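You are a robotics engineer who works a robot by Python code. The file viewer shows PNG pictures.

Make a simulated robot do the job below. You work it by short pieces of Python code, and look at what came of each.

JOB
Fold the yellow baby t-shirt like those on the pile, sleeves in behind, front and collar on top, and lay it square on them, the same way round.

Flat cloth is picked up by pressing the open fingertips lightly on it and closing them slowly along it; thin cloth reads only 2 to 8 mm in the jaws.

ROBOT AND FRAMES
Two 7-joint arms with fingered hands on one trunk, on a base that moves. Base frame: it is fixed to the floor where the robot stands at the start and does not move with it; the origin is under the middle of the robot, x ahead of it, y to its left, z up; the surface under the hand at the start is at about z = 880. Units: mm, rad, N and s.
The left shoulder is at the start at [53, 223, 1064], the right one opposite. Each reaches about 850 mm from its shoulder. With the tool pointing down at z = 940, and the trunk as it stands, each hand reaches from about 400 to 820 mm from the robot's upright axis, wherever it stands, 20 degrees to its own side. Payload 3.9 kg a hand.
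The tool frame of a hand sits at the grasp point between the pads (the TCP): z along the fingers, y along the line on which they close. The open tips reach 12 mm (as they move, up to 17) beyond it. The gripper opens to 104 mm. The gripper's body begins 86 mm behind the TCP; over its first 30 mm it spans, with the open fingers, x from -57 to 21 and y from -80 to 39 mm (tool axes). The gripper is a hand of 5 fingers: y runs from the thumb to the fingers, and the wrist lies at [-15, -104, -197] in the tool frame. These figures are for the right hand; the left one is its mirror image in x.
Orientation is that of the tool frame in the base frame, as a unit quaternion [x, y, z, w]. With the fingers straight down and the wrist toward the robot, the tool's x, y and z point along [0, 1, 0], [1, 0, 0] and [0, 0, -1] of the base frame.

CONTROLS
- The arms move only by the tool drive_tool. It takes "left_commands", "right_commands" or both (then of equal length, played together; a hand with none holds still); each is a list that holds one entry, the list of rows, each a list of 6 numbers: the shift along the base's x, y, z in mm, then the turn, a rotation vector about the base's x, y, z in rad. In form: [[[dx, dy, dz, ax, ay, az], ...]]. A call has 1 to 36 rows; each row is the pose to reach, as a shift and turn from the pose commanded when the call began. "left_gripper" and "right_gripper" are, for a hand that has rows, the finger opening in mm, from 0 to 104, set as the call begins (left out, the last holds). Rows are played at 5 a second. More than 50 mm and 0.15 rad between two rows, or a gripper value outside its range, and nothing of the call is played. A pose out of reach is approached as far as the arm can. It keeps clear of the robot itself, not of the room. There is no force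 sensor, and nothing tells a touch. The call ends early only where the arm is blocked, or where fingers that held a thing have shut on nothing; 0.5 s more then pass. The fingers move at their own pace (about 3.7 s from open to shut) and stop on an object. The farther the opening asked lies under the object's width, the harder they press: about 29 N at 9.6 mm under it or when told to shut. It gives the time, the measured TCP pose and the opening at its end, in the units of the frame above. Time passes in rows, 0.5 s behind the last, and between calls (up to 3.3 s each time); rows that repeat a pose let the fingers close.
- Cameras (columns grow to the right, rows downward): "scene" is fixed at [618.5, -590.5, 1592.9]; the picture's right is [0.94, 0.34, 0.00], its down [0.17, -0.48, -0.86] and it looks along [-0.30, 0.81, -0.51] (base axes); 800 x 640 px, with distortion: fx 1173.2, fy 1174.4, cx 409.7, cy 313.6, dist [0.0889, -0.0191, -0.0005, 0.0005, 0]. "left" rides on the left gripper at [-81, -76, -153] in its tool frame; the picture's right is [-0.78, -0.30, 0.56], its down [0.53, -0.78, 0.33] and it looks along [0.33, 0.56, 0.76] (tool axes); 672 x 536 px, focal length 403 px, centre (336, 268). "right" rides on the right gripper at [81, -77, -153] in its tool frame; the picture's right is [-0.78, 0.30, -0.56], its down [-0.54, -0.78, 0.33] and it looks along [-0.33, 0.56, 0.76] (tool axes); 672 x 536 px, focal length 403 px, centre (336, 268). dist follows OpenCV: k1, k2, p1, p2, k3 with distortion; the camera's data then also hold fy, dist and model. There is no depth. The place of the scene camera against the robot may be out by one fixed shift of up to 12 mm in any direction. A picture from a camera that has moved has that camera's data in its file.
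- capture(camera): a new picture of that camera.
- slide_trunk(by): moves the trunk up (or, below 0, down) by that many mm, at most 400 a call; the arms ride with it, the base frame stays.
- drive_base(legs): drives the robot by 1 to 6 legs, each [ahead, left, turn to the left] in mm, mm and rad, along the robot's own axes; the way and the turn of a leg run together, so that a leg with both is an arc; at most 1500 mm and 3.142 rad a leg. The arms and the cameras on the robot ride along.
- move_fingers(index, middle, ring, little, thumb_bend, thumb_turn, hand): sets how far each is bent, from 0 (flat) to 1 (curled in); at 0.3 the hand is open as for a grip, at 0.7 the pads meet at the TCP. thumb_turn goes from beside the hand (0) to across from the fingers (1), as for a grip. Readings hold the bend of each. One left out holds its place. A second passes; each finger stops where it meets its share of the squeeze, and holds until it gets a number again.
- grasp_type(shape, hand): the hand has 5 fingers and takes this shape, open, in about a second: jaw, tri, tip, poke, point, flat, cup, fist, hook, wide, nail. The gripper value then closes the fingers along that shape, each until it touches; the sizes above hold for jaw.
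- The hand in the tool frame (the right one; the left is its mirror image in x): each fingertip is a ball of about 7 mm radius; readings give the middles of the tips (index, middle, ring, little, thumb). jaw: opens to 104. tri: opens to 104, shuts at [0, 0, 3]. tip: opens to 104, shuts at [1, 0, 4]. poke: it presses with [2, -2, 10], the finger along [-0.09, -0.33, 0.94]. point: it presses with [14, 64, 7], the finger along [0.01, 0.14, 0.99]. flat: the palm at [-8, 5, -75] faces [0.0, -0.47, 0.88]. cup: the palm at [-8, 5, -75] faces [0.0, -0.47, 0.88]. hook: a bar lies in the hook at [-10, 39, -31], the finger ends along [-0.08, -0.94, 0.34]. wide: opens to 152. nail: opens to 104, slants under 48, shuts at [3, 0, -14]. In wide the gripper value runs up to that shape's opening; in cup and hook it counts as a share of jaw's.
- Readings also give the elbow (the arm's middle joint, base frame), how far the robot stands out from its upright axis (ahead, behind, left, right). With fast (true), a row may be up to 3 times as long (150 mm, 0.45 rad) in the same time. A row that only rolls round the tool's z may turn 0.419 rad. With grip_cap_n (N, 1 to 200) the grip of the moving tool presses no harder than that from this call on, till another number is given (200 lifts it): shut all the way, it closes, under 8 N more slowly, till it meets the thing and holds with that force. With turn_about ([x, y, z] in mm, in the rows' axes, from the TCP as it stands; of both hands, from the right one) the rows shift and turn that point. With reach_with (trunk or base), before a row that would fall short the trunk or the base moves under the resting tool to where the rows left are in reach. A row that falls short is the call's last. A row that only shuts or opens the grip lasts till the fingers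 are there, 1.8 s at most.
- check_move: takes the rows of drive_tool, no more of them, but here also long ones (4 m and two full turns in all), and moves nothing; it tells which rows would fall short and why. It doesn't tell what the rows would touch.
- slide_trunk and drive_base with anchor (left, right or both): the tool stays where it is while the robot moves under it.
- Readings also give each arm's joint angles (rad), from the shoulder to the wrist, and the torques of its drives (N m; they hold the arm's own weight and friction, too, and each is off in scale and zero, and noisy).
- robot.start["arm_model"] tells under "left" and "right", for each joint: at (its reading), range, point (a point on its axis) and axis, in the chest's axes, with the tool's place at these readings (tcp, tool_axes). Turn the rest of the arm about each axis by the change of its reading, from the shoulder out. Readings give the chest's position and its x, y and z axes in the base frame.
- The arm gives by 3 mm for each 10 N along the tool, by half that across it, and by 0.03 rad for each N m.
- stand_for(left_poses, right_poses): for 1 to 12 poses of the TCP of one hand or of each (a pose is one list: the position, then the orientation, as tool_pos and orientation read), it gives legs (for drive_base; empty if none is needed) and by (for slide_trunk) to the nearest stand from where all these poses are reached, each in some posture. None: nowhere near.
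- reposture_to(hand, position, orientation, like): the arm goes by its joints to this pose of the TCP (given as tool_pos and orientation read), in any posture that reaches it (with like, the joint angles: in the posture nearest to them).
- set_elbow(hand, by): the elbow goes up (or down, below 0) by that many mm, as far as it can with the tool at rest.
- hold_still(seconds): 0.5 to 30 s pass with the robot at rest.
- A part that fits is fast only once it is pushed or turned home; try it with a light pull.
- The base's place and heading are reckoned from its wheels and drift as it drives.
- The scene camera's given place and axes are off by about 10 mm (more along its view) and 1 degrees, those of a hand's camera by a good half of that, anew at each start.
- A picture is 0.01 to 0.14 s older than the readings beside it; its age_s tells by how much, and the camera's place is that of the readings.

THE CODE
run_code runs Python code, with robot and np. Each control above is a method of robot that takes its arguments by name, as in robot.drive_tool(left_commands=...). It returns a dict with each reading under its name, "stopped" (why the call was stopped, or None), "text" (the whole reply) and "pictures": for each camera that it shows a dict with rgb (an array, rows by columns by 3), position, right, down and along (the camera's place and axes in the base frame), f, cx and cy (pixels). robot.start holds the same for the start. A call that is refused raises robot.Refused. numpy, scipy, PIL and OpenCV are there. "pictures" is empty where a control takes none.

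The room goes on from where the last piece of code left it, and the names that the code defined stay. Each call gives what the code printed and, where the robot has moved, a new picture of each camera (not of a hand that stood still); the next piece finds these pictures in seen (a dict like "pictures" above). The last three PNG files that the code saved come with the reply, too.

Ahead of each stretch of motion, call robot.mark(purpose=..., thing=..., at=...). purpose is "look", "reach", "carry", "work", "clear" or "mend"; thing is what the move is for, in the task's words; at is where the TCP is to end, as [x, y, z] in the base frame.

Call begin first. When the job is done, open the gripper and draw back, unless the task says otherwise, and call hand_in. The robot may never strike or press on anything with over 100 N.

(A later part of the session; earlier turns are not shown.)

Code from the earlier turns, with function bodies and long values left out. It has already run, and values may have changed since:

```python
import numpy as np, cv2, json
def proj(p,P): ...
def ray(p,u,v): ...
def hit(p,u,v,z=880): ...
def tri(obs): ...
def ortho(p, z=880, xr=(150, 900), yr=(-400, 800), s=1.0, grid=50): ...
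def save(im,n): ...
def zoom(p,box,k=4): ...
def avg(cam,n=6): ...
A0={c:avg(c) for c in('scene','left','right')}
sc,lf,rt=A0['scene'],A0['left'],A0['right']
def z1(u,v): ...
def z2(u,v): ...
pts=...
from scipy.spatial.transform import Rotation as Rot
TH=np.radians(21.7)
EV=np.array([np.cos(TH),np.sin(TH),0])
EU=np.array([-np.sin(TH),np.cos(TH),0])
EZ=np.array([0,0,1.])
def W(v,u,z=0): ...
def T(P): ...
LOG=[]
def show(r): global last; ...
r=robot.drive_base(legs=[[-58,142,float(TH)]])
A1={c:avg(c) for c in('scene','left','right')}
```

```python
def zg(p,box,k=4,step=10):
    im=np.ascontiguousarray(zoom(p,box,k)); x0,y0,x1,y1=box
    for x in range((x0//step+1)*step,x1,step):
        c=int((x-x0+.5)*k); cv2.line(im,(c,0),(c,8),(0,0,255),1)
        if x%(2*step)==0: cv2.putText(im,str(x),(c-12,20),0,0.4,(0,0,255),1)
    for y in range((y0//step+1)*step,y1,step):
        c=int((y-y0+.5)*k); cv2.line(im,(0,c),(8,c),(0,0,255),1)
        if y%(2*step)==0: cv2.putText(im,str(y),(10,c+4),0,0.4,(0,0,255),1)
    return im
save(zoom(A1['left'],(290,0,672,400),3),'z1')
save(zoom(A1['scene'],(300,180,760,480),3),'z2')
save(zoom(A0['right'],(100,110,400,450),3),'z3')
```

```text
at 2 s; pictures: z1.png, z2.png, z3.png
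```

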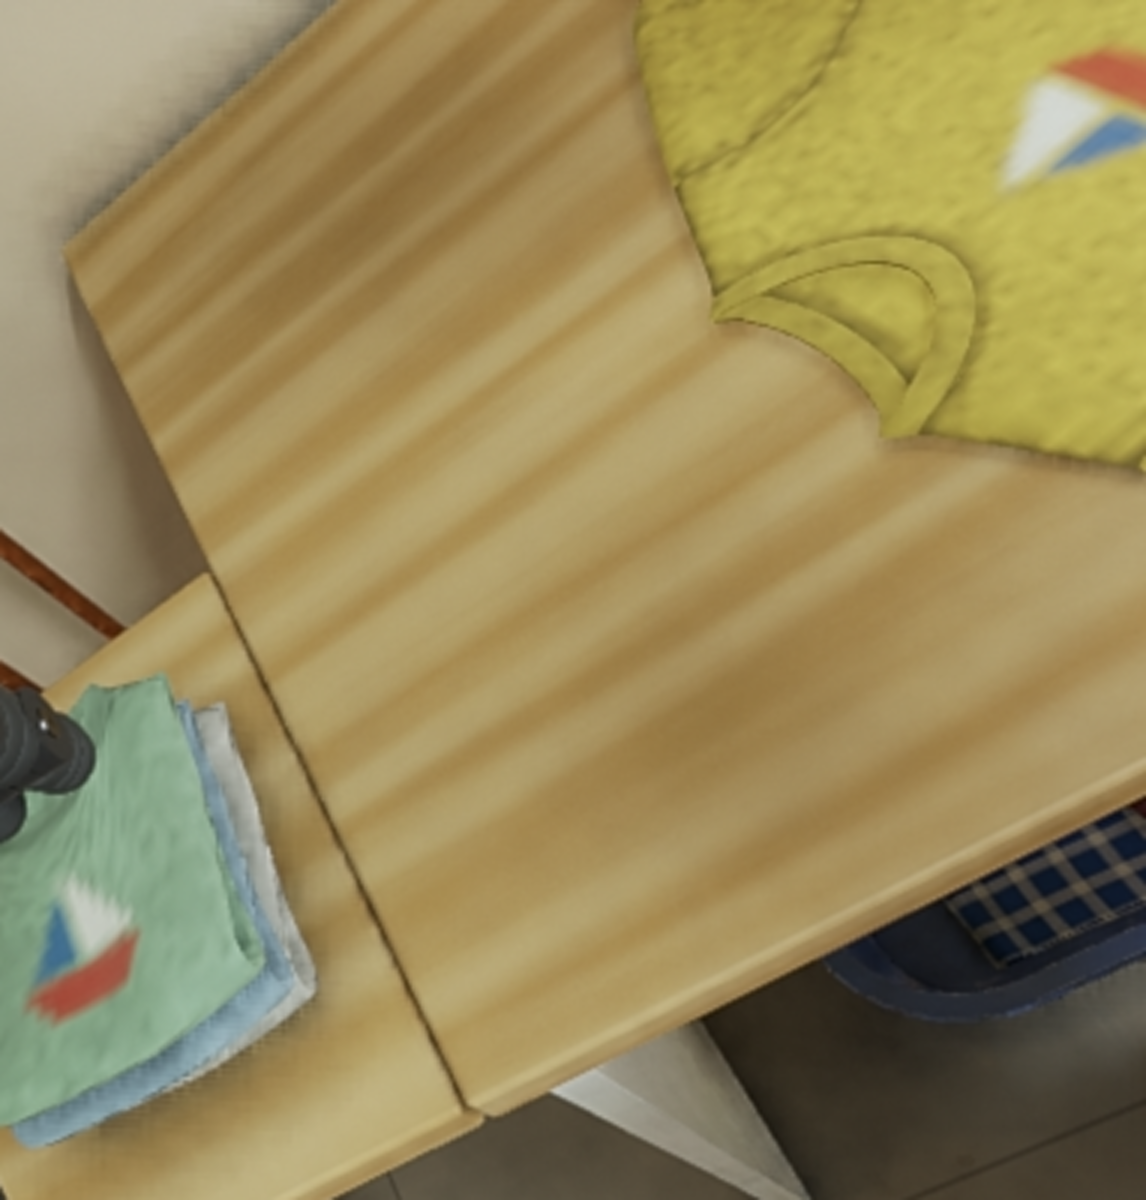

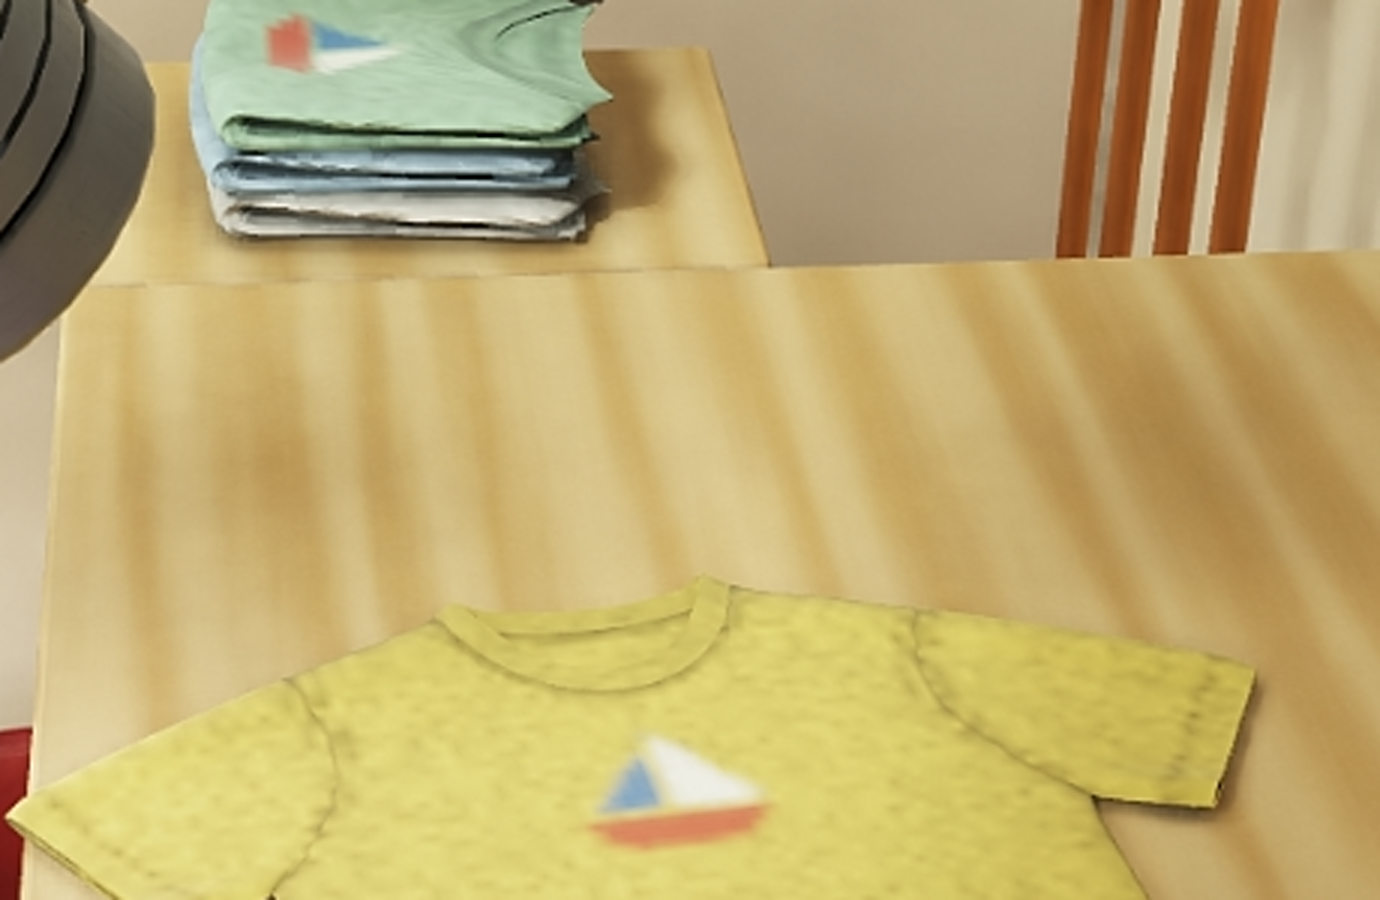

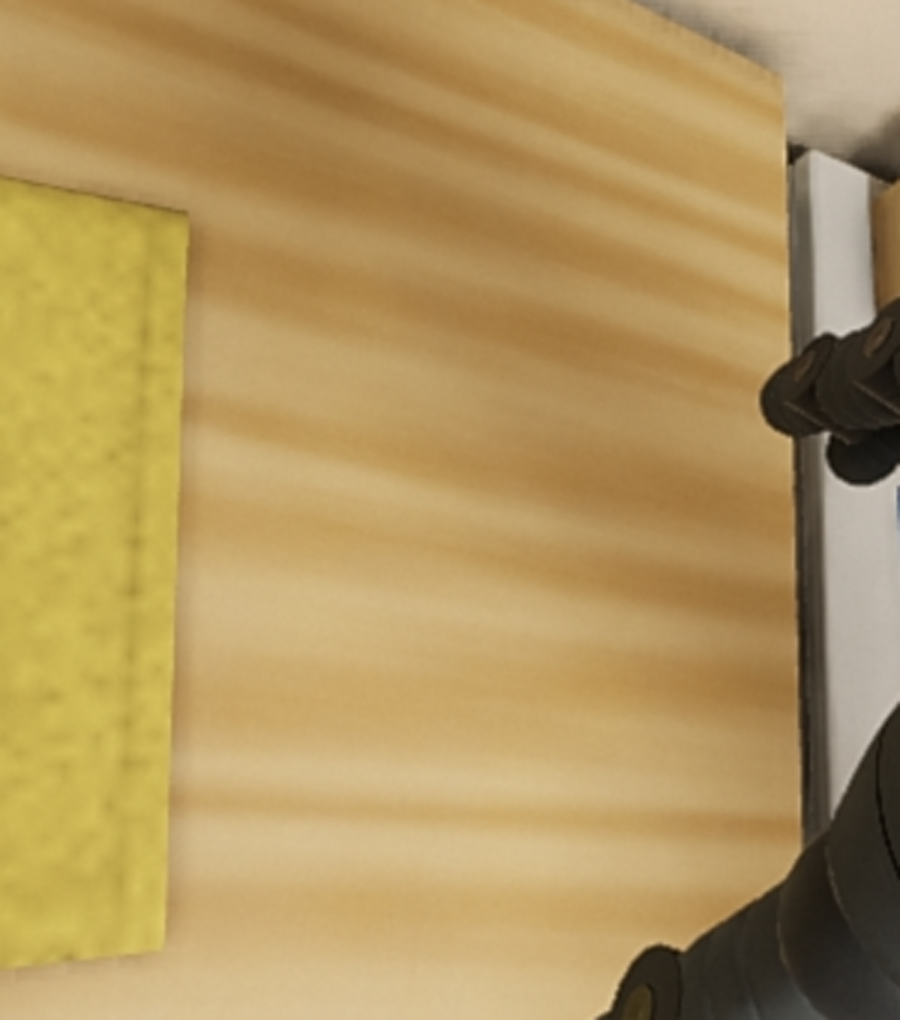

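```python
from scipy.optimize import least_squares
def Z(x0,y0,k): return lambda u,v:(x0+(u+.5)/k-.5,y0+(v+.5)/k-.5)
OBS=[] # (view, point, u, v)
VIEWS={'s':('scene',A1['scene'],None),'l0':('left',A0['left'],'o0'),'r0':('right',A0['right'],'o0'),'l1':('left',A1['left'],None),'r1':('right',A1['right'],None)}
for k,(a,b) in pts.items():
    OBS.append(('s',k,*z1(*a))); OBS.append(('l0',k,*z2(*b)))
OBS.append(('s','near_hem',*z1(432,858))); OBS.append(('l0','far_col',*z2(203,803)))
f=Z(300,180,3)
for k,a in {'far_col':(703,575),'ext_in':(770,267),'ext_front':(64,288)}.items(): OBS.append(('s',k,*f(*a)))
f=Z(100,110,3)
for k,a in {'far_hem':(188,212),'near_hem':(164,950)}.items(): OBS.append(('r0',k,*f(*a)))
f=Z(290,0,3)
for k,a in {'far_col':(714,322),'near_col':(886,438),'far_sh':(677,183),'boat_top':(1002,190),'ext_in':(210,572),'ext_front':(467,1105),'far_sl_top':(634,32)}.items():
    if k!='far_sl_top': OBS.append(('l1',k,*f(*a)))
f=Z(110,170,3)
for k,a in {'far_col':(166,260),'near_col':(52,488),'far_sh':(322,157),'near_sh':(68,729),'boat_top':(353,460),'far_sl_top':(510,45),'far_sl_low':(620,190),'far_pit':(574,241),'far_hem':(902,421),'near_hem':(832,998),'near_pit':(383,890),'near_sl_low':(395,1016)}.items(): OBS.append(('r1',k,*f(*a)))
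fs=Z(340,150,7); fl=Z(240,200,6)
for k,(a,b) in {'p_col':((1150,436),(484,168)),'p_boat':((660,326),(436,555)),'p_hull':((446,378),(580,660)),'p_hem':((1117,530),(628,148))}.items():
    OBS.append(('s',k,*fs(*a))); OBS.append(('l1',k,*fl(*b)))
def adj(p,d,o=None):
    # d: shift (cam axes) and turn (cam axes); o: odometry shift
    q=dict(p); R=np.stack([p['right'],p['down'],p['along']],1)
    U,_,Vt=np.linalg.svd(R);R=U@Vt
    pos=p['position']+R@d[:3]; R=R@Rot.from_rotvec(d[3:]).as_matrix()
    if o is not None:
        Ro=Rot.from_rotvec([0,0,o[2]]).as_matrix(); pos=Ro@pos+[o[0],o[1],0];R=Ro@R
    q['position']=pos;q['right'],q['down'],q['along']=R.T; return q
def bundle(verbose=True):
    global CAL,PTS,ZT,ODO
    names=sorted({o[1] for o in OBS}); odos=sorted({v[2] for v in VIEWS.values() if v[2]})
    X0=[]
    for n in names:
        X0.append(tri([(VIEWS[o[0]][1],o[2],o[3]) for o in OBS if o[1]==n])[0])
    def unpack(x):
        cal={'scene':x[0:6],'left':x[6:12],'right':x[12:18]}; zt=x[18]
        od={k:x[19+3*i:22+3*i] for i,k in enumerate(odos)}
        P=dict(zip(names,x[19+3*len(odos):].reshape(-1,3))); return cal,zt,od,P
    def res(x):
        cal,zt,od,P=unpack(x); r=[]
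        V={k:adj(v[1],cal[v[0]],od.get(v[2])) for k,v in VIEWS.items()}
        for vw,n,u,v in OBS: r+=list((proj(V[vw],P[n])-[u,v])/(1.5 if n.startswith('p_') or 'boat' in n else 0.7))
        r+=list(cal['scene']/[10,10,14,.012,.012,.012])
        for c in('left','right'): r+=list(cal[c]/[3.5,3.5,4,.007,.007,.007])
        for k in odos: r+=list(od[k]/[4,4,.008])
        for n in names:
            if n.startswith('ext') or n.startswith('tab'): r.append((P[n][2]-zt)/0.7)
            elif n.startswith(('near','far','boat')): r.append((P[n][2]-zt-4)/1.5)
        r.append((zt-880)/5)
        return np.array(r)
    x0=np.concatenate([np.zeros(18),[880],np.zeros(3*len(odos)),np.ravel(X0)])
    s=least_squares(res,x0,x_scale='jac',loss='soft_l1')
    CAL,ZT,ODO,PTS=unpack(s.x)
    cov=np.linalg.inv(s.jac.T@s.jac)
    if verbose:
        print('cost',s.cost,'n',len(OBS),'ZT',ZT,'+-',cov[18,18]**.5)
        for c in CAL: print(c,CAL[c][:3],np.degrees(CAL[c][3:]))
        print({k:(v[:2],np.degrees(v[2])) for k,v in ODO.items()})
        for n in names: print(n,T(PTS[n]))
        print('worst',sorted([(round(float(np.hypot(*s.fun[2*i:2*i+2])),1),o[0],o[1]) for i,o in enumerate(OBS)])[-5:])
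bundle()
def C(p,cam): return adj(p,CAL[cam])
```

```text
cost 22.211922318355946 n 55 ZT 879.8477159100254 +- 3.9211359757300257
scene [-3.2  2.2 -3.9] [-0.   0.4  1.3]
left [ 1.1 -6.   1.7] [-0.1  0.1 -0.3]
right [-2.7 -0.1 -5.2] [ 0.   0.1 -0.2]
{'o0': (array([ 0.7, -1.4]), np.float64(-0.028741501600255348))}
boat_top [493.6 187.6 883.8]
ext_front [288.8 526.7 879.9]
ext_in [586.6 524.1 879.7]
far_col [525.2 284.5 883.4]
far_hem [658.8 -59.1 886.2]
far_pit [635.9 144.7 883.3]
far_sh [598.5 257.1 884.8]
far_sl_low [673.3 134.5 885.4]
far_sl_top [707.8 213.  883.6]
near_col [432.5 272.6 883.3]
near_hem [392.  -93.3 883.1]
near_pit [363.6 110.4 882.9]
near_sh [371.  229.2 883.9]
near_sl_low [330.8  89.7 884.2]
near_sl_top [276.1 157.2 883.8]
p_boat [437.5 626.  938.7]
p_col [525.5 585.4 932. ]
p_hem [514.6 555.6 925.5]
p_hull [395.5 601.6 940.4]
worst [(1.6, 's', 'near_sl_low'), (1.8, 'l0', 'far_pit'), (1.8, 'l1', 'p_hem'), (1.8, 'r1', 'near_col'), (1.9, 'l0', 'far_sh')]
at 2 s; pictures: none, as the robot has not moved
```

```python
def orth(p,z=884,vr=(260,800),ur=(-150,400),s=2.0,grid=50):
    vs=np.arange(vr[1],vr[0],-1/s);us=np.arange(ur[1],ur[0],-1/s)
    V,U=np.meshgrid(vs,us,indexing='ij')
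    P=V[...,None]*EV+U[...,None]*EU+z*EZ
    uv=np.nan_to_num(proj(p,P),nan=-10).astype(np.float32)
    im=np.ascontiguousarray(cv2.remap(p['rgb'],uv[...,0],uv[...,1],cv2.INTER_CUBIC))
    if grid:
        ov=im.copy()
        gv=range(int(np.ceil(vr[0]/grid)*grid),int(vr[1]),grid); gu=range(int(np.ceil(ur[0]/grid)*grid),int(ur[1]),grid)
        for x in gv: r=int((vr[1]-x)*s);cv2.line(ov,(0,r),(im.shape[1],r),(0,0,255),1)
        for y in gu: c=int((ur[1]-y)*s);cv2.line(ov,(c,0),(c,im.shape[0]),(0,0,255),1)
        im=cv2.addWeighted(ov,0.3,im,0.7,0)
        for x in gv: cv2.putText(im,str(x),(2,int((vr[1]-x)*s)-2),0,0.45,(255,0,0),1)
        for y in gu: cv2.putText(im,str(y),(int((ur[1]-y)*s)+2,12),0,0.45,(255,0,0),1)
    return im
a=orth(C(A1['scene'],'scene'),936,(320,560),(510,750),3,20);b=orth(C(A1['left'],'left'),936,(320,560),(510,750),3,20)
save(np.hstack([a,b]),'z1')
save(orth(C(A1['scene'],'scene'),884,(260,760),(-120,330),2.4),'z2')
# shirt frame
P={k:T(v)[:2] for k,v in PTS.items()}
hm=(P['near_hem']+P['far_hem'])/2; cm=(P['near_col']+P['far_col'])/2
es=(cm-hm)/np.linalg.norm(cm-hm); et=np.array([es[1],-es[0]])
print(hm,es,et,np.degrees(np.arctan2(et[1],et[0])))
for k in P:
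    if k[:3] in('nea','far','boa'): print(k,'s,t',(P[k]-hm)@es,(P[k]-hm)@et)
```

```text
[525.4 -76.2] [-0.1  1. ] [1.  0.1] 7.474322801352259
boat_top s,t 265.6410296084398 2.7550755805574636
far_col s,t 357.6050626034698 46.706133660108485
far_hem s,t -0.4074858330922955 134.46894220230652
far_pit s,t 204.6539006269699 138.34651229394112
far_sh s,t 320.9252293649645 115.80044355690583
far_sl_low s,t 189.6596607159647 174.04900897115147
far_sl_top s,t 263.00719798693814 218.46852812851628
near_col s,t 357.92059764907964 -46.706133660108435
near_hem s,t 0.40748583309228137 -134.46894220230647
near_pit s,t 206.02845532861247 -136.13951177462923
near_sh s,t 322.82441394656615 -113.40500786482595
near_sl_low s,t 189.80678278895152 -171.40413762560843
near_sl_top s,t 263.8638977159295 -216.82320362271847
at 2 s; pictures: z1.png, z2.png
```

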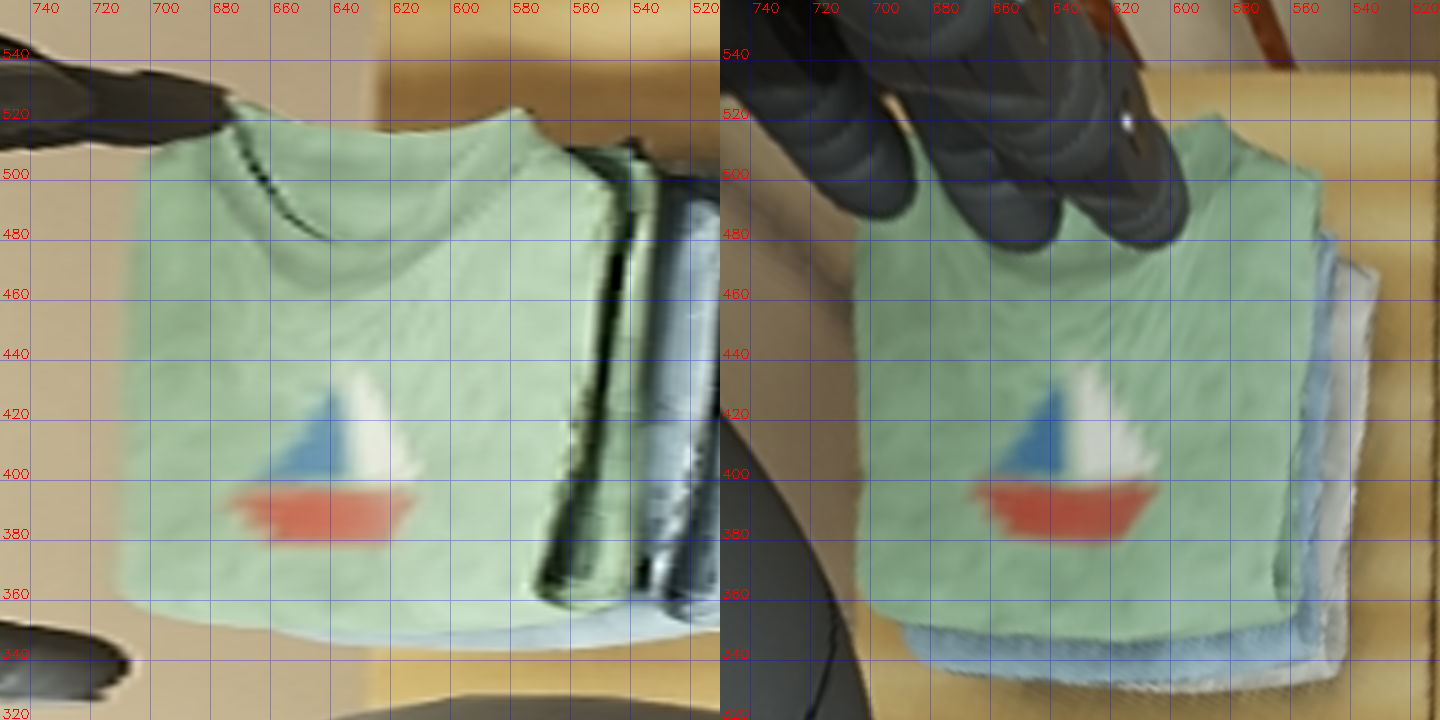

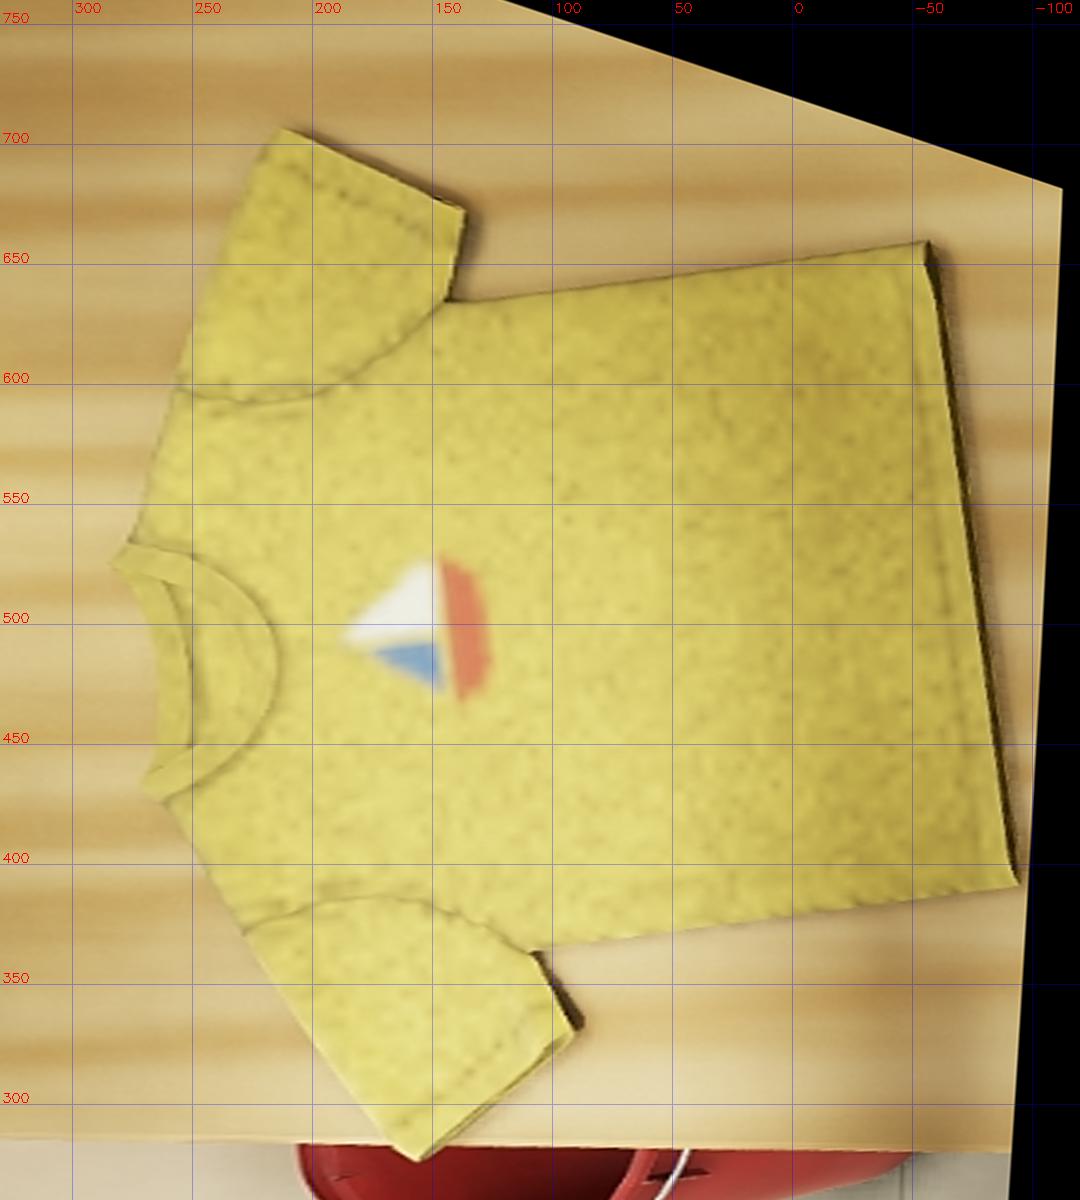

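```python
from scipy.spatial.transform import Slerp
from scipy.interpolate import PchipInterpolator
R0=Rot.from_matrix(np.array([[0,1,0],[1,0,0],[0,0,-1.]]).T)
def ORI(yaw=0,tilt=0,roll=0):
    # yaw from table normal (deg, + left); tilt + : fingers point ahead; roll + : fingers point to the left
    return Rot.from_euler('z',TH+np.radians(yaw))*Rot.from_euler('x',roll,degrees=True)*Rot.from_euler('y',-tilt,degrees=True)*R0
CMD={}
def sync(hs=('left','right')):
    for h in hs: CMD[h]=(np.array(last[h+'_tool_pos'],float),Rot.from_quat(last[h+'_orientation']))
sync()
def PO(v,u,z,yaw=0,tilt=0,roll=0): return (W(v,u,z),ORI(yaw,tilt,roll))
def sample(paths,step=35,astep=0.12,n=None,ease=True):
    # paths: hand -> waypoints (equal number), smooth curve through them, common timing
    hs=list(paths); full={h:[CMD[h]]+list(paths[h]) for h in hs}; m=len(full[hs[0]])
    seg=[max(max(np.linalg.norm(full[h][i+1][0]-full[h][i][0])/step,(full[h][i+1][1]*full[h][i][1].inv()).magnitude()/astep) for h in hs)+1e-6 for i in range(m-1)]
    tk=np.concatenate([[0],np.cumsum(seg)])
    N=n or max(1,int(np.ceil(tk[-1]))+(1 if ease and tk[-1]>2 else 0))
    if ease and N>=4:
        w=np.ones(N);w[0]=w[-1]=0.5; ts=np.cumsum(w)/w.sum()*tk[-1]
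    else: ts=np.arange(1,N+1)/N*tk[-1]
    ts=np.minimum(ts,tk[-1]); out={}
    for h in hs:
        pp=np.array([p[0] for p in full[h]])
        pos=PchipInterpolator(tk,pp)(ts) if m>2 else pp[0]+np.outer(ts/tk[-1],pp[1]-pp[0])
        rr=Slerp(tk,Rot.concatenate([p[1] for p in full[h]]))(ts)
        out[h]=[(pos[i],rr[i]) for i in range(N)]
    return out
def rows(h,poses): return [[float(x) for x in np.concatenate([p-CMD[h][0],(r*CMD[h][1].inv()).as_rotvec()])] for p,r in poses]
def play(seq,grip=None,quiet=False,**kw):
    a={h+'_commands':[rows(h,seq[h])] for h in seq}
    for h,g in (grip or {}).items(): a[h+'_gripper']=g
    r=robot.drive_tool(**a,**kw)
    for h in seq: CMD[h]=seq[h][-1]
    global last
    if quiet and not r['stopped']: last=r;LOG.append(r)
    else: show(r)
    for h in seq:
        e=np.array(r[h+'_tool_pos'])-CMD[h][0]; ea=(Rot.from_quat(r[h+'_orientation'])*CMD[h][1].inv()).magnitude()
        if not quiet: print(h,'err',T(e),round(ea,3),'rows',len(seq[h]))
    if r['stopped']: print(r['text'])
    return r
def go(left=None,right=None,grip=None,step=35,astep=0.12,n=None,**kw):
    return play(sample({h:p for h,p in(('left',left),('right',right)) if p},step,astep,n),grip,**kw)
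def check(left=None,right=None):
    a={h+'_commands':[rows(h,p)] for h,p in(('left',left),('right',right)) if p}
    r=robot.check_move(**a); print(r['text'])
def ST(s,t): return hm+s*es+t*et
gR=ST(20,77);gL=ST(312,77);print(gR,gL)
check(left=[PO(*gL,940,7.5),PO(*gL,895,7.5),PO(640,280,1060,4),PO(700,312,1175,0,10),PO(550,312,1040,0,15),PO(400,312,905,0,25)],
      right=[PO(*gR,940,7.5),PO(*gR,895,7.5),PO(660,-10,1060,4),PO(700,20,1175,0,10),PO(550,20,1040,0,15),PO(400,20,905,0,25)])
```

```text
[599.1 -46.3] [561.2 243.2]
left hand would fall short: row 1, 2, 3, 4, 5, 6 (row 1: joint 1, 2 at its end (1 is at the shoulder); short by 31.0 mm and 0.0 rad; the last pose is in reach with the trunk moved by 50.0 mm; with reach_with the robot looks for a place from which the rows are in reach)
right hand would fall short: row 6 (row 6: joint 4 at its end (1 is at the shoulder); short by 22.0 mm and 0.017 rad; the last pose is in reach with the trunk moved by 50.0 mm; with reach_with the robot looks for a place from which the rows are in reach)
left fingertips at the last pose, as now bent (base frame): [[309.0, 451.0, 926.0], [304.0, 468.0, 926.0], [297.0, 483.0, 930.0], [281.0, 493.0, 946.0], [207.0, 418.0, 877.0]]
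right fingertips at the last pose, as now bent (base frame): [[412.0, 191.0, 926.0], [420.0, 176.0, 925.0], [424.0, 159.0, 929.0], [421.0, 142.0, 945.0], [315.0, 146.0, 877.0]]
at 2 s; pictures: scene
```

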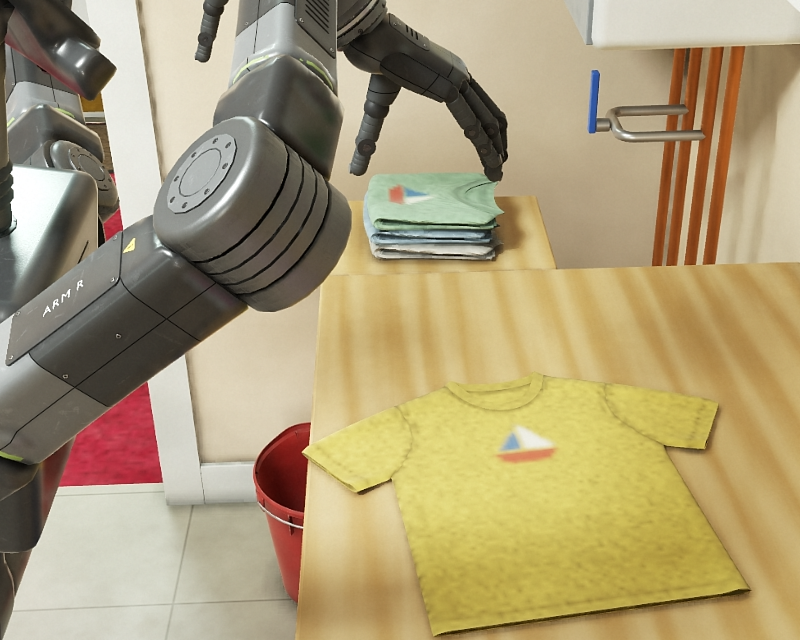

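```python
AM=robot.start['arm_model']
def rotm(a,t):
    K=np.array([[0,-a[2],a[1]],[a[2],0,-a[0]],[-a[1],a[0],0]]); return np.eye(3)+np.sin(t)*K+(1-np.cos(t))*K@K
def orthn(M): U,_,Vt=np.linalg.svd(M); return U@Vt
for h in AM: AM[h]['_ax']=np.array([np.array(a)/np.linalg.norm(a) for a in AM[h]['axis']]);AM[h]['_pt']=np.array(AM[h]['point']);AM[h]['_R']=orthn(np.array(AM[h]['tool_axes']).T)
def chest(r=None,dz=0):
    r=r or last; return np.array(r['chest position'])+[0,0,dz],orthn(np.array(r['chest axes']).T)
def fk(h,q,ch):
    m=AM[h];R=ch[1].copy();t=ch[0].copy();ax=[];pt=[]
    for i in range(7):
        a=m['_ax'][i];p=m['_pt'][i]; ax.append(R@a);pt.append(R@p+t)
        Ri=rotm(a,q[i]-m['at'][i]); t=t+R@(p-Ri@p);R=R@Ri
    P=R@np.array(m['tcp'])+t; ax=np.array(ax);pt=np.array(pt)
    J=np.vstack([np.cross(ax,P-pt).T,ax.T])
    return P,R@m['_R'],J,pt
for h in('left','right'):
    P_,R_,J_,pt_=fk(h,last[h+'_joint angles'],chest()); print(h,P_,last[h+'_tool_pos'],pt_[3],last[h+'_elbow'])
print(robot.start['chest position'],robot.start['chest axes'])
```

```text
left [  34.7  546.  1177.1] [34.0, 547.7, 1178.5] [-297.3  595.9 1190.4] [-298.0, 596.0, 1190.0]
right [ 301.5  329.6 1167.5] [301.0, 331.7, 1170.1] [ 297.5    5.5 1265. ] [297.0, 6.0, 1265.0]
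[13.4, 1.9, 1072.6] [[0.9888, -0.0003, -0.1492], [0.0, 1.0, -0.0018], [0.1492, 0.0017, 0.9888]]
at 2 s; pictures: none, as the robot has not moved
```

```python
RNG={h:np.array(AM[h]['range']) for h in AM}
def ik(h,pose,q0,ch,center=0.0,it=80):
    q=np.array(q0,float);lo,hi=RNG[h].T;mid=(lo+hi)/2;half=(hi-lo)/2;Rt=pose[1].as_matrix()
    for k in range(it):
        P,R,J,pt=fk(h,q,ch)
        e=np.concatenate([(pose[0]-P)/300,Rot.from_matrix(Rt@R.T).as_rotvec()]);J=J.copy();J[:3]/=300
        Ji=J.T@np.linalg.inv(J@J.T+1e-3*np.eye(6));dq=Ji@e
        if center and k<it-10:
            x=(q-mid)/half; dq+=(np.eye(7)-np.linalg.pinv(J)@J)@(-center*x**5/half)
        n=np.abs(dq).max()
        if n>0.3:dq*=0.3/n
        q=np.clip(q+dq,lo+0.02,hi-0.02)
        if not center and np.linalg.norm(e)<1e-4:break
    P,R,J,pt=fk(h,q,ch)
    return q,np.linalg.norm(pose[0]-P)+300*Rot.from_matrix(Rt@R.T).magnitude(),pt[3],np.minimum(q-lo,hi-q).min()
def sols(h,pose,ch,n=25):
    rs=np.random.RandomState(0);out=[]
    for i in range(n):
        q,e,el,m=ik(h,pose,rs.uniform(*RNG[h].T),ch,center=1.0,it=120)
        if e<2 and not any(np.abs(q-o[0]).max()<0.4 for o in out): out.append((q,el,m))
    return out
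np.set_printoptions(precision=2)
for dz in(0,150):
  for h,p in(('left',PO(*gL,900,7.5)),('right',PO(*gR,900,7.5))):
    print(dz,h)
    for q,el,m in sols(h,p,chest(dz=dz)): print('  ',q,T(el).round(),round(m,2))
```

```text
0 left
   [ 1.95  0.51 -1.78  1.68 -2.02  1.31 -1.74] [ 314.  511. 1128.] 0.7
   [ 1.84  0.52 -1.62  1.68  1.04 -1.4   1.35] [ 318.  514. 1097.] 0.61
   [ 0.97 -0.24 -0.16  1.68  2.84  1.9  -2.92] [270. 290. 862.] 0.02
0 right
   [ 1.85  0.73 -1.66  1.55 -1.92  1.08 -2.35] [ 275. -280. 1096.] 0.65
   [ 1.66  0.72 -1.37  1.55  1.1  -1.23  0.72] [ 278. -278. 1052.] 0.78
   [-0.95  2.51  0.94  1.55 -1.67  0.78 -2.26] [ 269. -256. 1179.] 0.05
   [-0.96  2.5   0.97  1.55  1.45 -0.8   0.87] [ 269. -258. 1175.] 0.06
150 left
   [ 1.65  0.48 -1.84  1.61 -2.33  1.17 -1.6 ] [ 324.  502. 1187.] 0.53
   [ 1.38  0.49 -1.46  1.61  0.64 -1.34  1.34] [ 306.  507. 1116.] 0.66
150 right
   [ 1.59  0.69 -1.74  1.49 -2.18  0.85 -2.21] [ 281. -271. 1176.] 0.69
   [ 1.22  0.66 -1.17  1.49  0.78 -1.09  0.69] [ 260. -263. 1092.] 0.92
   [ 0.86 -0.38  0.47  1.49  2.84  1.42  2.61] [236.  36. 992.] 0.02
at 2 s; pictures: none, as the robot has not moved
```

```python
def trace(h,poses,q0,ch,center=0.3):
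    q=q0
    for p in poses:
        q,e,el,m=ik(h,p,q,ch,center=center,it=50); print('  ',h,T(p[0]).round(),q,'err',round(e,1),'elbow',T(el).round(),'m',round(m,2))
    return q
qL=[1.84,0.52,-1.62,1.68,1.04,-1.4,1.35];qR=[1.85,0.73,-1.66,1.55,-1.92,1.08,-2.35]
for dz in(0,100):
    print(dz)
    trace('left',[PO(*gL,960,7.5),PO(*gL,895,7.5),PO(640,280,1060,4),PO(715,312,1175,0,10),PO(550,312,1040,0,15),PO(420,312,905,0,20)],qL,chest(dz=dz))
    trace('right',[PO(*gR,960,7.5),PO(*gR,895,7.5),PO(660,-10,1060,4),PO(715,20,1175,0,10),PO(550,20,1040,0,15),PO(420,20,905,0,20)],qR,chest(dz=dz))
q1=ik('left',PO(*gL,975,7.5),qL,chest())[0];q0=np.array(last['left_joint angles'])
for a in np.linspace(0,1,11):
    P_,R_,J_,pt_=fk('left',q0+a*(q1-q0),chest()); print(round(a,1),T(P_).round(),T(R_[:,2]),T(pt_[3]).round())
```

```text
0
   left [561. 243. 960.] [ 1.97  0.51 -1.62  1.64  1.17 -1.44  1.3 ] err 0.0 elbow [ 313.  511. 1136.] m 0.57
   left [561. 243. 895.] [ 1.84  0.52 -1.64  1.68  1.04 -1.39  1.36] err 0.0 elbow [ 318.  514. 1097.] m 0.62
   left [ 640.  280. 1060.] [ 2.05  0.4  -1.51  1.14  1.3  -1.42  0.82] err 0.0 elbow [ 317.  478. 1166.] m 0.58
   left [ 715.  312. 1175.] [ 2.15  0.12 -1.33  0.4   1.24 -1.29  0.29] err 0.0 elbow [ 320.  390. 1206.] m 0.37
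   left [ 550.  312. 1040.] [ 1.98  0.79 -1.45  1.89  1.03 -1.4   1.13] err 0.0 elbow [ 262.  588. 1129.] m 0.61
   left [420. 312. 905.] [ 1.69  0.97 -1.58  2.49  0.54 -1.55  1.57] err 11.6 elbow [ 227.  629. 1058.] m 0.02
   right [599. -46. 960.] [ 1.95  0.71 -1.63  1.51 -1.82  1.17 -2.41] err 0.0 elbow [ 273. -276. 1122.] m 0.59
   right [599. -46. 895.] [ 1.85  0.73 -1.67  1.55 -1.92  1.07 -2.34] err 0.0 elbow [ 275. -280. 1094.] m 0.66
   right [ 660.  -10. 1060.] [ 2.08  0.4  -1.6   1.01 -1.68  1.29 -2.58] err 0.0 elbow [ 310. -186. 1173.] m 0.42
   right [ 715.   20. 1175.] [ 2.2  -0.07 -1.58  0.13 -1.63  1.23 -2.94] err 0.5 elbow [ 310.  -33. 1213.] m 0.06
   right [ 550.   20. 1040.] [ 2.15  0.67 -1.67  1.86 -2.05  1.3  -1.88] err 0.0 elbow [ 264. -265. 1175.] m 0.66
   right [420.  20. 905.] [ 1.95  0.77 -1.86  2.47 -2.55  1.54 -1.35] err 0.0 elbow [ 261. -292. 1116.] m 0.05
100
   left [561. 243. 960.] [ 1.74  0.52 -1.62  1.68  0.95 -1.38  1.38] err 0.0 elbow [ 319.  515. 1170.] m 0.63
   left [561. 243. 895.] [ 1.57  0.51 -1.6   1.66  0.8  -1.33  1.4 ] err 0.0 elbow [ 317.  512. 1121.] m 0.67
   left [ 640.  280. 1060.] [ 1.85  0.47 -1.48  1.3   1.13 -1.35  0.94] err 0.0 elbow [ 324.  499. 1205.] m 0.66
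   left [ 715.  312. 1175.] [ 1.96  0.35 -1.35  0.89  1.13 -1.24  0.56] err 0.0 elbow [ 330.  462. 1242.] m 0.75
   left [ 550.  312. 1040.] [ 1.73  0.82 -1.45  1.98  0.78 -1.33  1.23] err 0.0 elbow [ 263.  596. 1169.] m 0.53
   left [420. 312. 905.] [ 1.21  0.96 -1.5   2.43  0.13 -1.48  1.52] err 0.0 elbow [ 206.  626. 1066.] m 0.09
   right [599. -46. 960.] [ 1.78  0.73 -1.69  1.56 -1.98  1.02 -2.31] err 0.0 elbow [ 276. -281. 1178.] m 0.69
   right [599. -46. 895.] [ 1.67  0.72 -1.72  1.53 -2.1   0.92 -2.25] err 0.0 elbow [ 279. -277. 1149.] m 0.75
   right [ 660.  -10. 1060.] [ 1.94  0.48 -1.65  1.18 -1.8   1.14 -2.45] err 0.0 elbow [ 313. -210. 1227.] m 0.56
   right [ 715.   20. 1175.] [ 2.07  0.25 -1.63  0.83 -1.8   1.13 -2.51] err 0.0 elbow [ 323. -140. 1273.] m 0.49
   right [ 550.   20. 1040.] [ 1.96  0.7  -1.74  1.95 -2.3   1.25 -1.73] err 0.0 elbow [ 276. -272. 1224.] m 0.56
   right [420.  20. 905.] [ 1.78  0.7  -2.11  2.39 -2.84  1.5  -1.18] err 26.7 elbow [ 281. -274. 1169.] m 0.02
0.0 [ 234.  494. 1177.] [ 0.  0. -1.] [ -56.  664. 1190.]
0.1 [ 267.  519. 1158.] [ 0.02 -0.18 -0.98] [ -33.  684. 1147.]
0.2 [ 306.  530. 1132.] [ 0.02 -0.32 -0.95] [   1.  696. 1109.]
0.3 [ 349.  524. 1103.] [-0.01 -0.43 -0.91] [  41.  699. 1078.]
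0.4 [ 393.  502. 1074.] [-0.05 -0.49 -0.87] [  88.  693. 1057.]
0.5 [ 434.  466. 1048.] [-0.1  -0.5  -0.86] [ 136.  679. 1046.]
0.6 [ 470.  420. 1025.] [-0.14 -0.48 -0.87] [ 184.  657. 1045.]
0.7 [ 500.  369. 1006.] [-0.16 -0.41 -0.9 ] [ 228.  628. 1056.]
0.8 [523. 320. 991.] [-0.15 -0.3  -0.94] [ 266.  593. 1075.]
0.9 [542. 277. 979.] [-0.1  -0.16 -0.98] [ 295.  553. 1102.]
1.0 [561. 243. 975.] [ 0. -0. -1.] [ 314.  509. 1133.]
at 2 s; pictures: none, as the robot has not moved
```

```python
def quat(p): return [float(x) for x in p[1].as_quat()]
def fl3(p): return [float(x) for x in p]
robot.mark(purpose='reach',thing='yellow baby t-shirt (hem)',at=fl3(W(*gR,897)))
r=go(right=[PO(*gR,965,7.5)],grip={'right':44},step=45)
print(r['right_fingertips'],r['right_bend'])
robot.mark(purpose='reach',thing='yellow baby t-shirt (shoulder)',at=fl3(W(*gL,897)))
p=PO(*gL,965,7.5)
r=robot.reposture_to(hand='left',position=fl3(p[0]),orientation=quat(p),like=fl3(q1))
show(r); CMD['left']=p
```

```text
t 5.0 stopped None
left vuz [ 234.77  496.37 1178.3 ] gap 103.7 q [0.564, 0.826, 0.0, 0.0] elbow [ -55.21  664.51 1189.  ] j [0.859, 2.019, 0.307, 2.075, 2.143, -1.651, 0.586]
right vuz [599.21 -46.66 964.5 ] gap 43.2 q [0.508, 0.862, -0.001, 0.002] elbow [ 275.32 -276.38 1112.  ] j [1.902, 0.716, -1.548, 1.513, -1.854, 1.218, -2.424]
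right err [ 0.07 -0.34 -0.5 ] 0.006 rows 10
[[6.5, 28.8, 4.2], [-11.0, 28.8, 4.1], [-26.9, 30.1, 0.2], [-43.2, 31.1, -11.8], [-0.2, -30.1, 2.8]] [0.53, 0.53, 0.53, 0.53, 0.54, 1.0]
t 8.7 stopped None
left vuz [562.82 242.7  965.5 ] gap 103.7 q [0.506, 0.863, 0.002, 0.0] elbow [ 316.08  510.29 1118.  ] j [1.897, 0.504, -1.511, 1.641, 1.114, -1.511, 1.267]
right vuz [599.31 -47.78 963.9 ] gap 43.2 q [0.508, 0.862, -0.001, 0.0] elbow [ 274.02 -276.94 1112.  ] j [1.902, 0.719, -1.548, 1.522, -1.855, 1.22, -2.419]
at 9 s; pictures: scene, right, left
```

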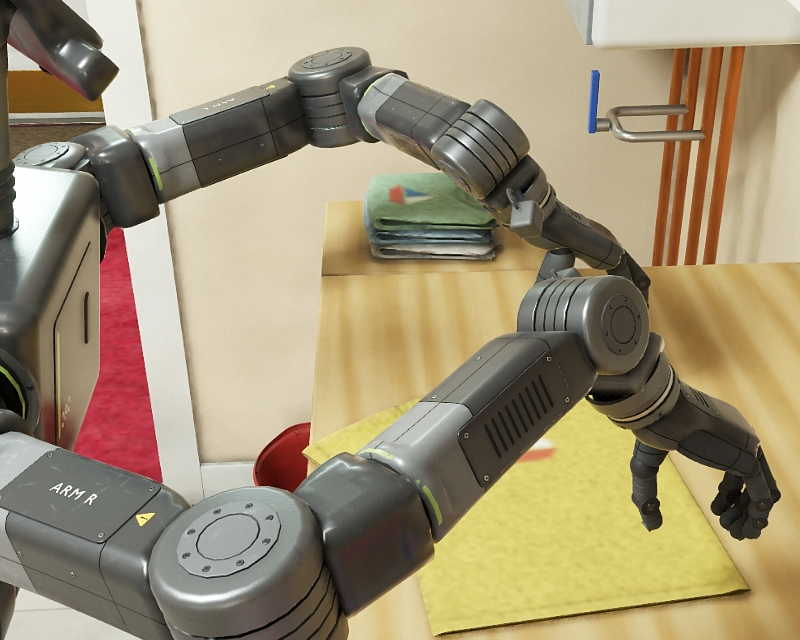

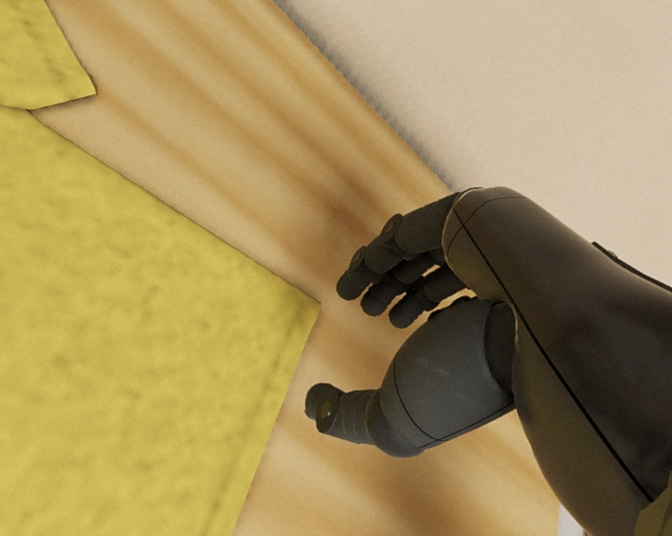

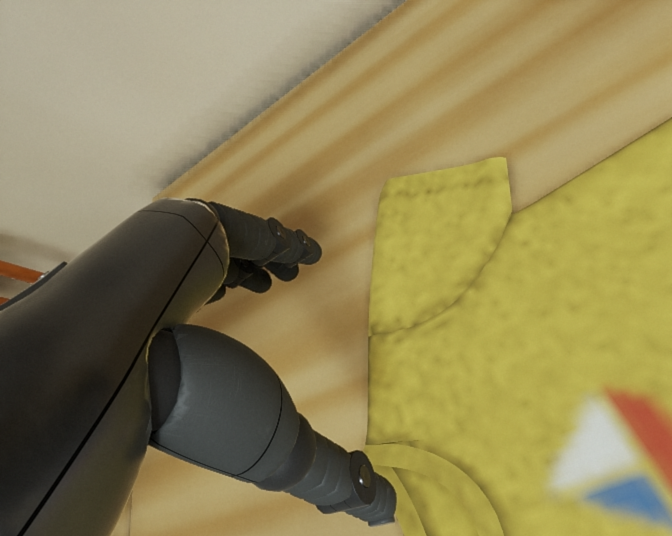

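```python
A2={c:avg(c,4) for c in('scene','left','right')}
def tips(h,r=None):
    r=r or last; return np.array(r[h+'_tool_pos'])+Rot.from_quat(r[h+'_orientation']).apply(np.array(r[h+'_fingertips'],float))
def over(p,cam,box,k,items):
    q=C(p,cam); im=np.ascontiguousarray(zoom(p,box,k))
    for P,rad,col in items:
        uv=proj(q,P)
        if np.isnan(uv).any(): continue
        rr=rad*q['f']/((P-q['position'])@q['along'])*k
        cv2.circle(im,(int((uv[0]-box[0]+.5)*k),int((uv[1]-box[1]+.5)*k)),max(2,int(rr)),col,1)
    return im
it=[(P,7,(255,0,0)) for h in('left','right') for P in tips(h)]+[(P,1,(0,0,255)) for P in PTS.values()]
it+=[(np.array([P[0],P[1],884]),7,(0,160,0)) for h in('left','right') for P in tips(h)]
save(over(A2['right'],'right',(0,60,460,460),3,it),'z1')
save(over(A2['left'],'left',(220,136,672,536),3,it),'z2')
save(over(A2['scene'],'scene',(580,430,800,630),5,it),'z3')
```

```text
at 9 s; pictures: z1.png, z2.png, z3.png
```

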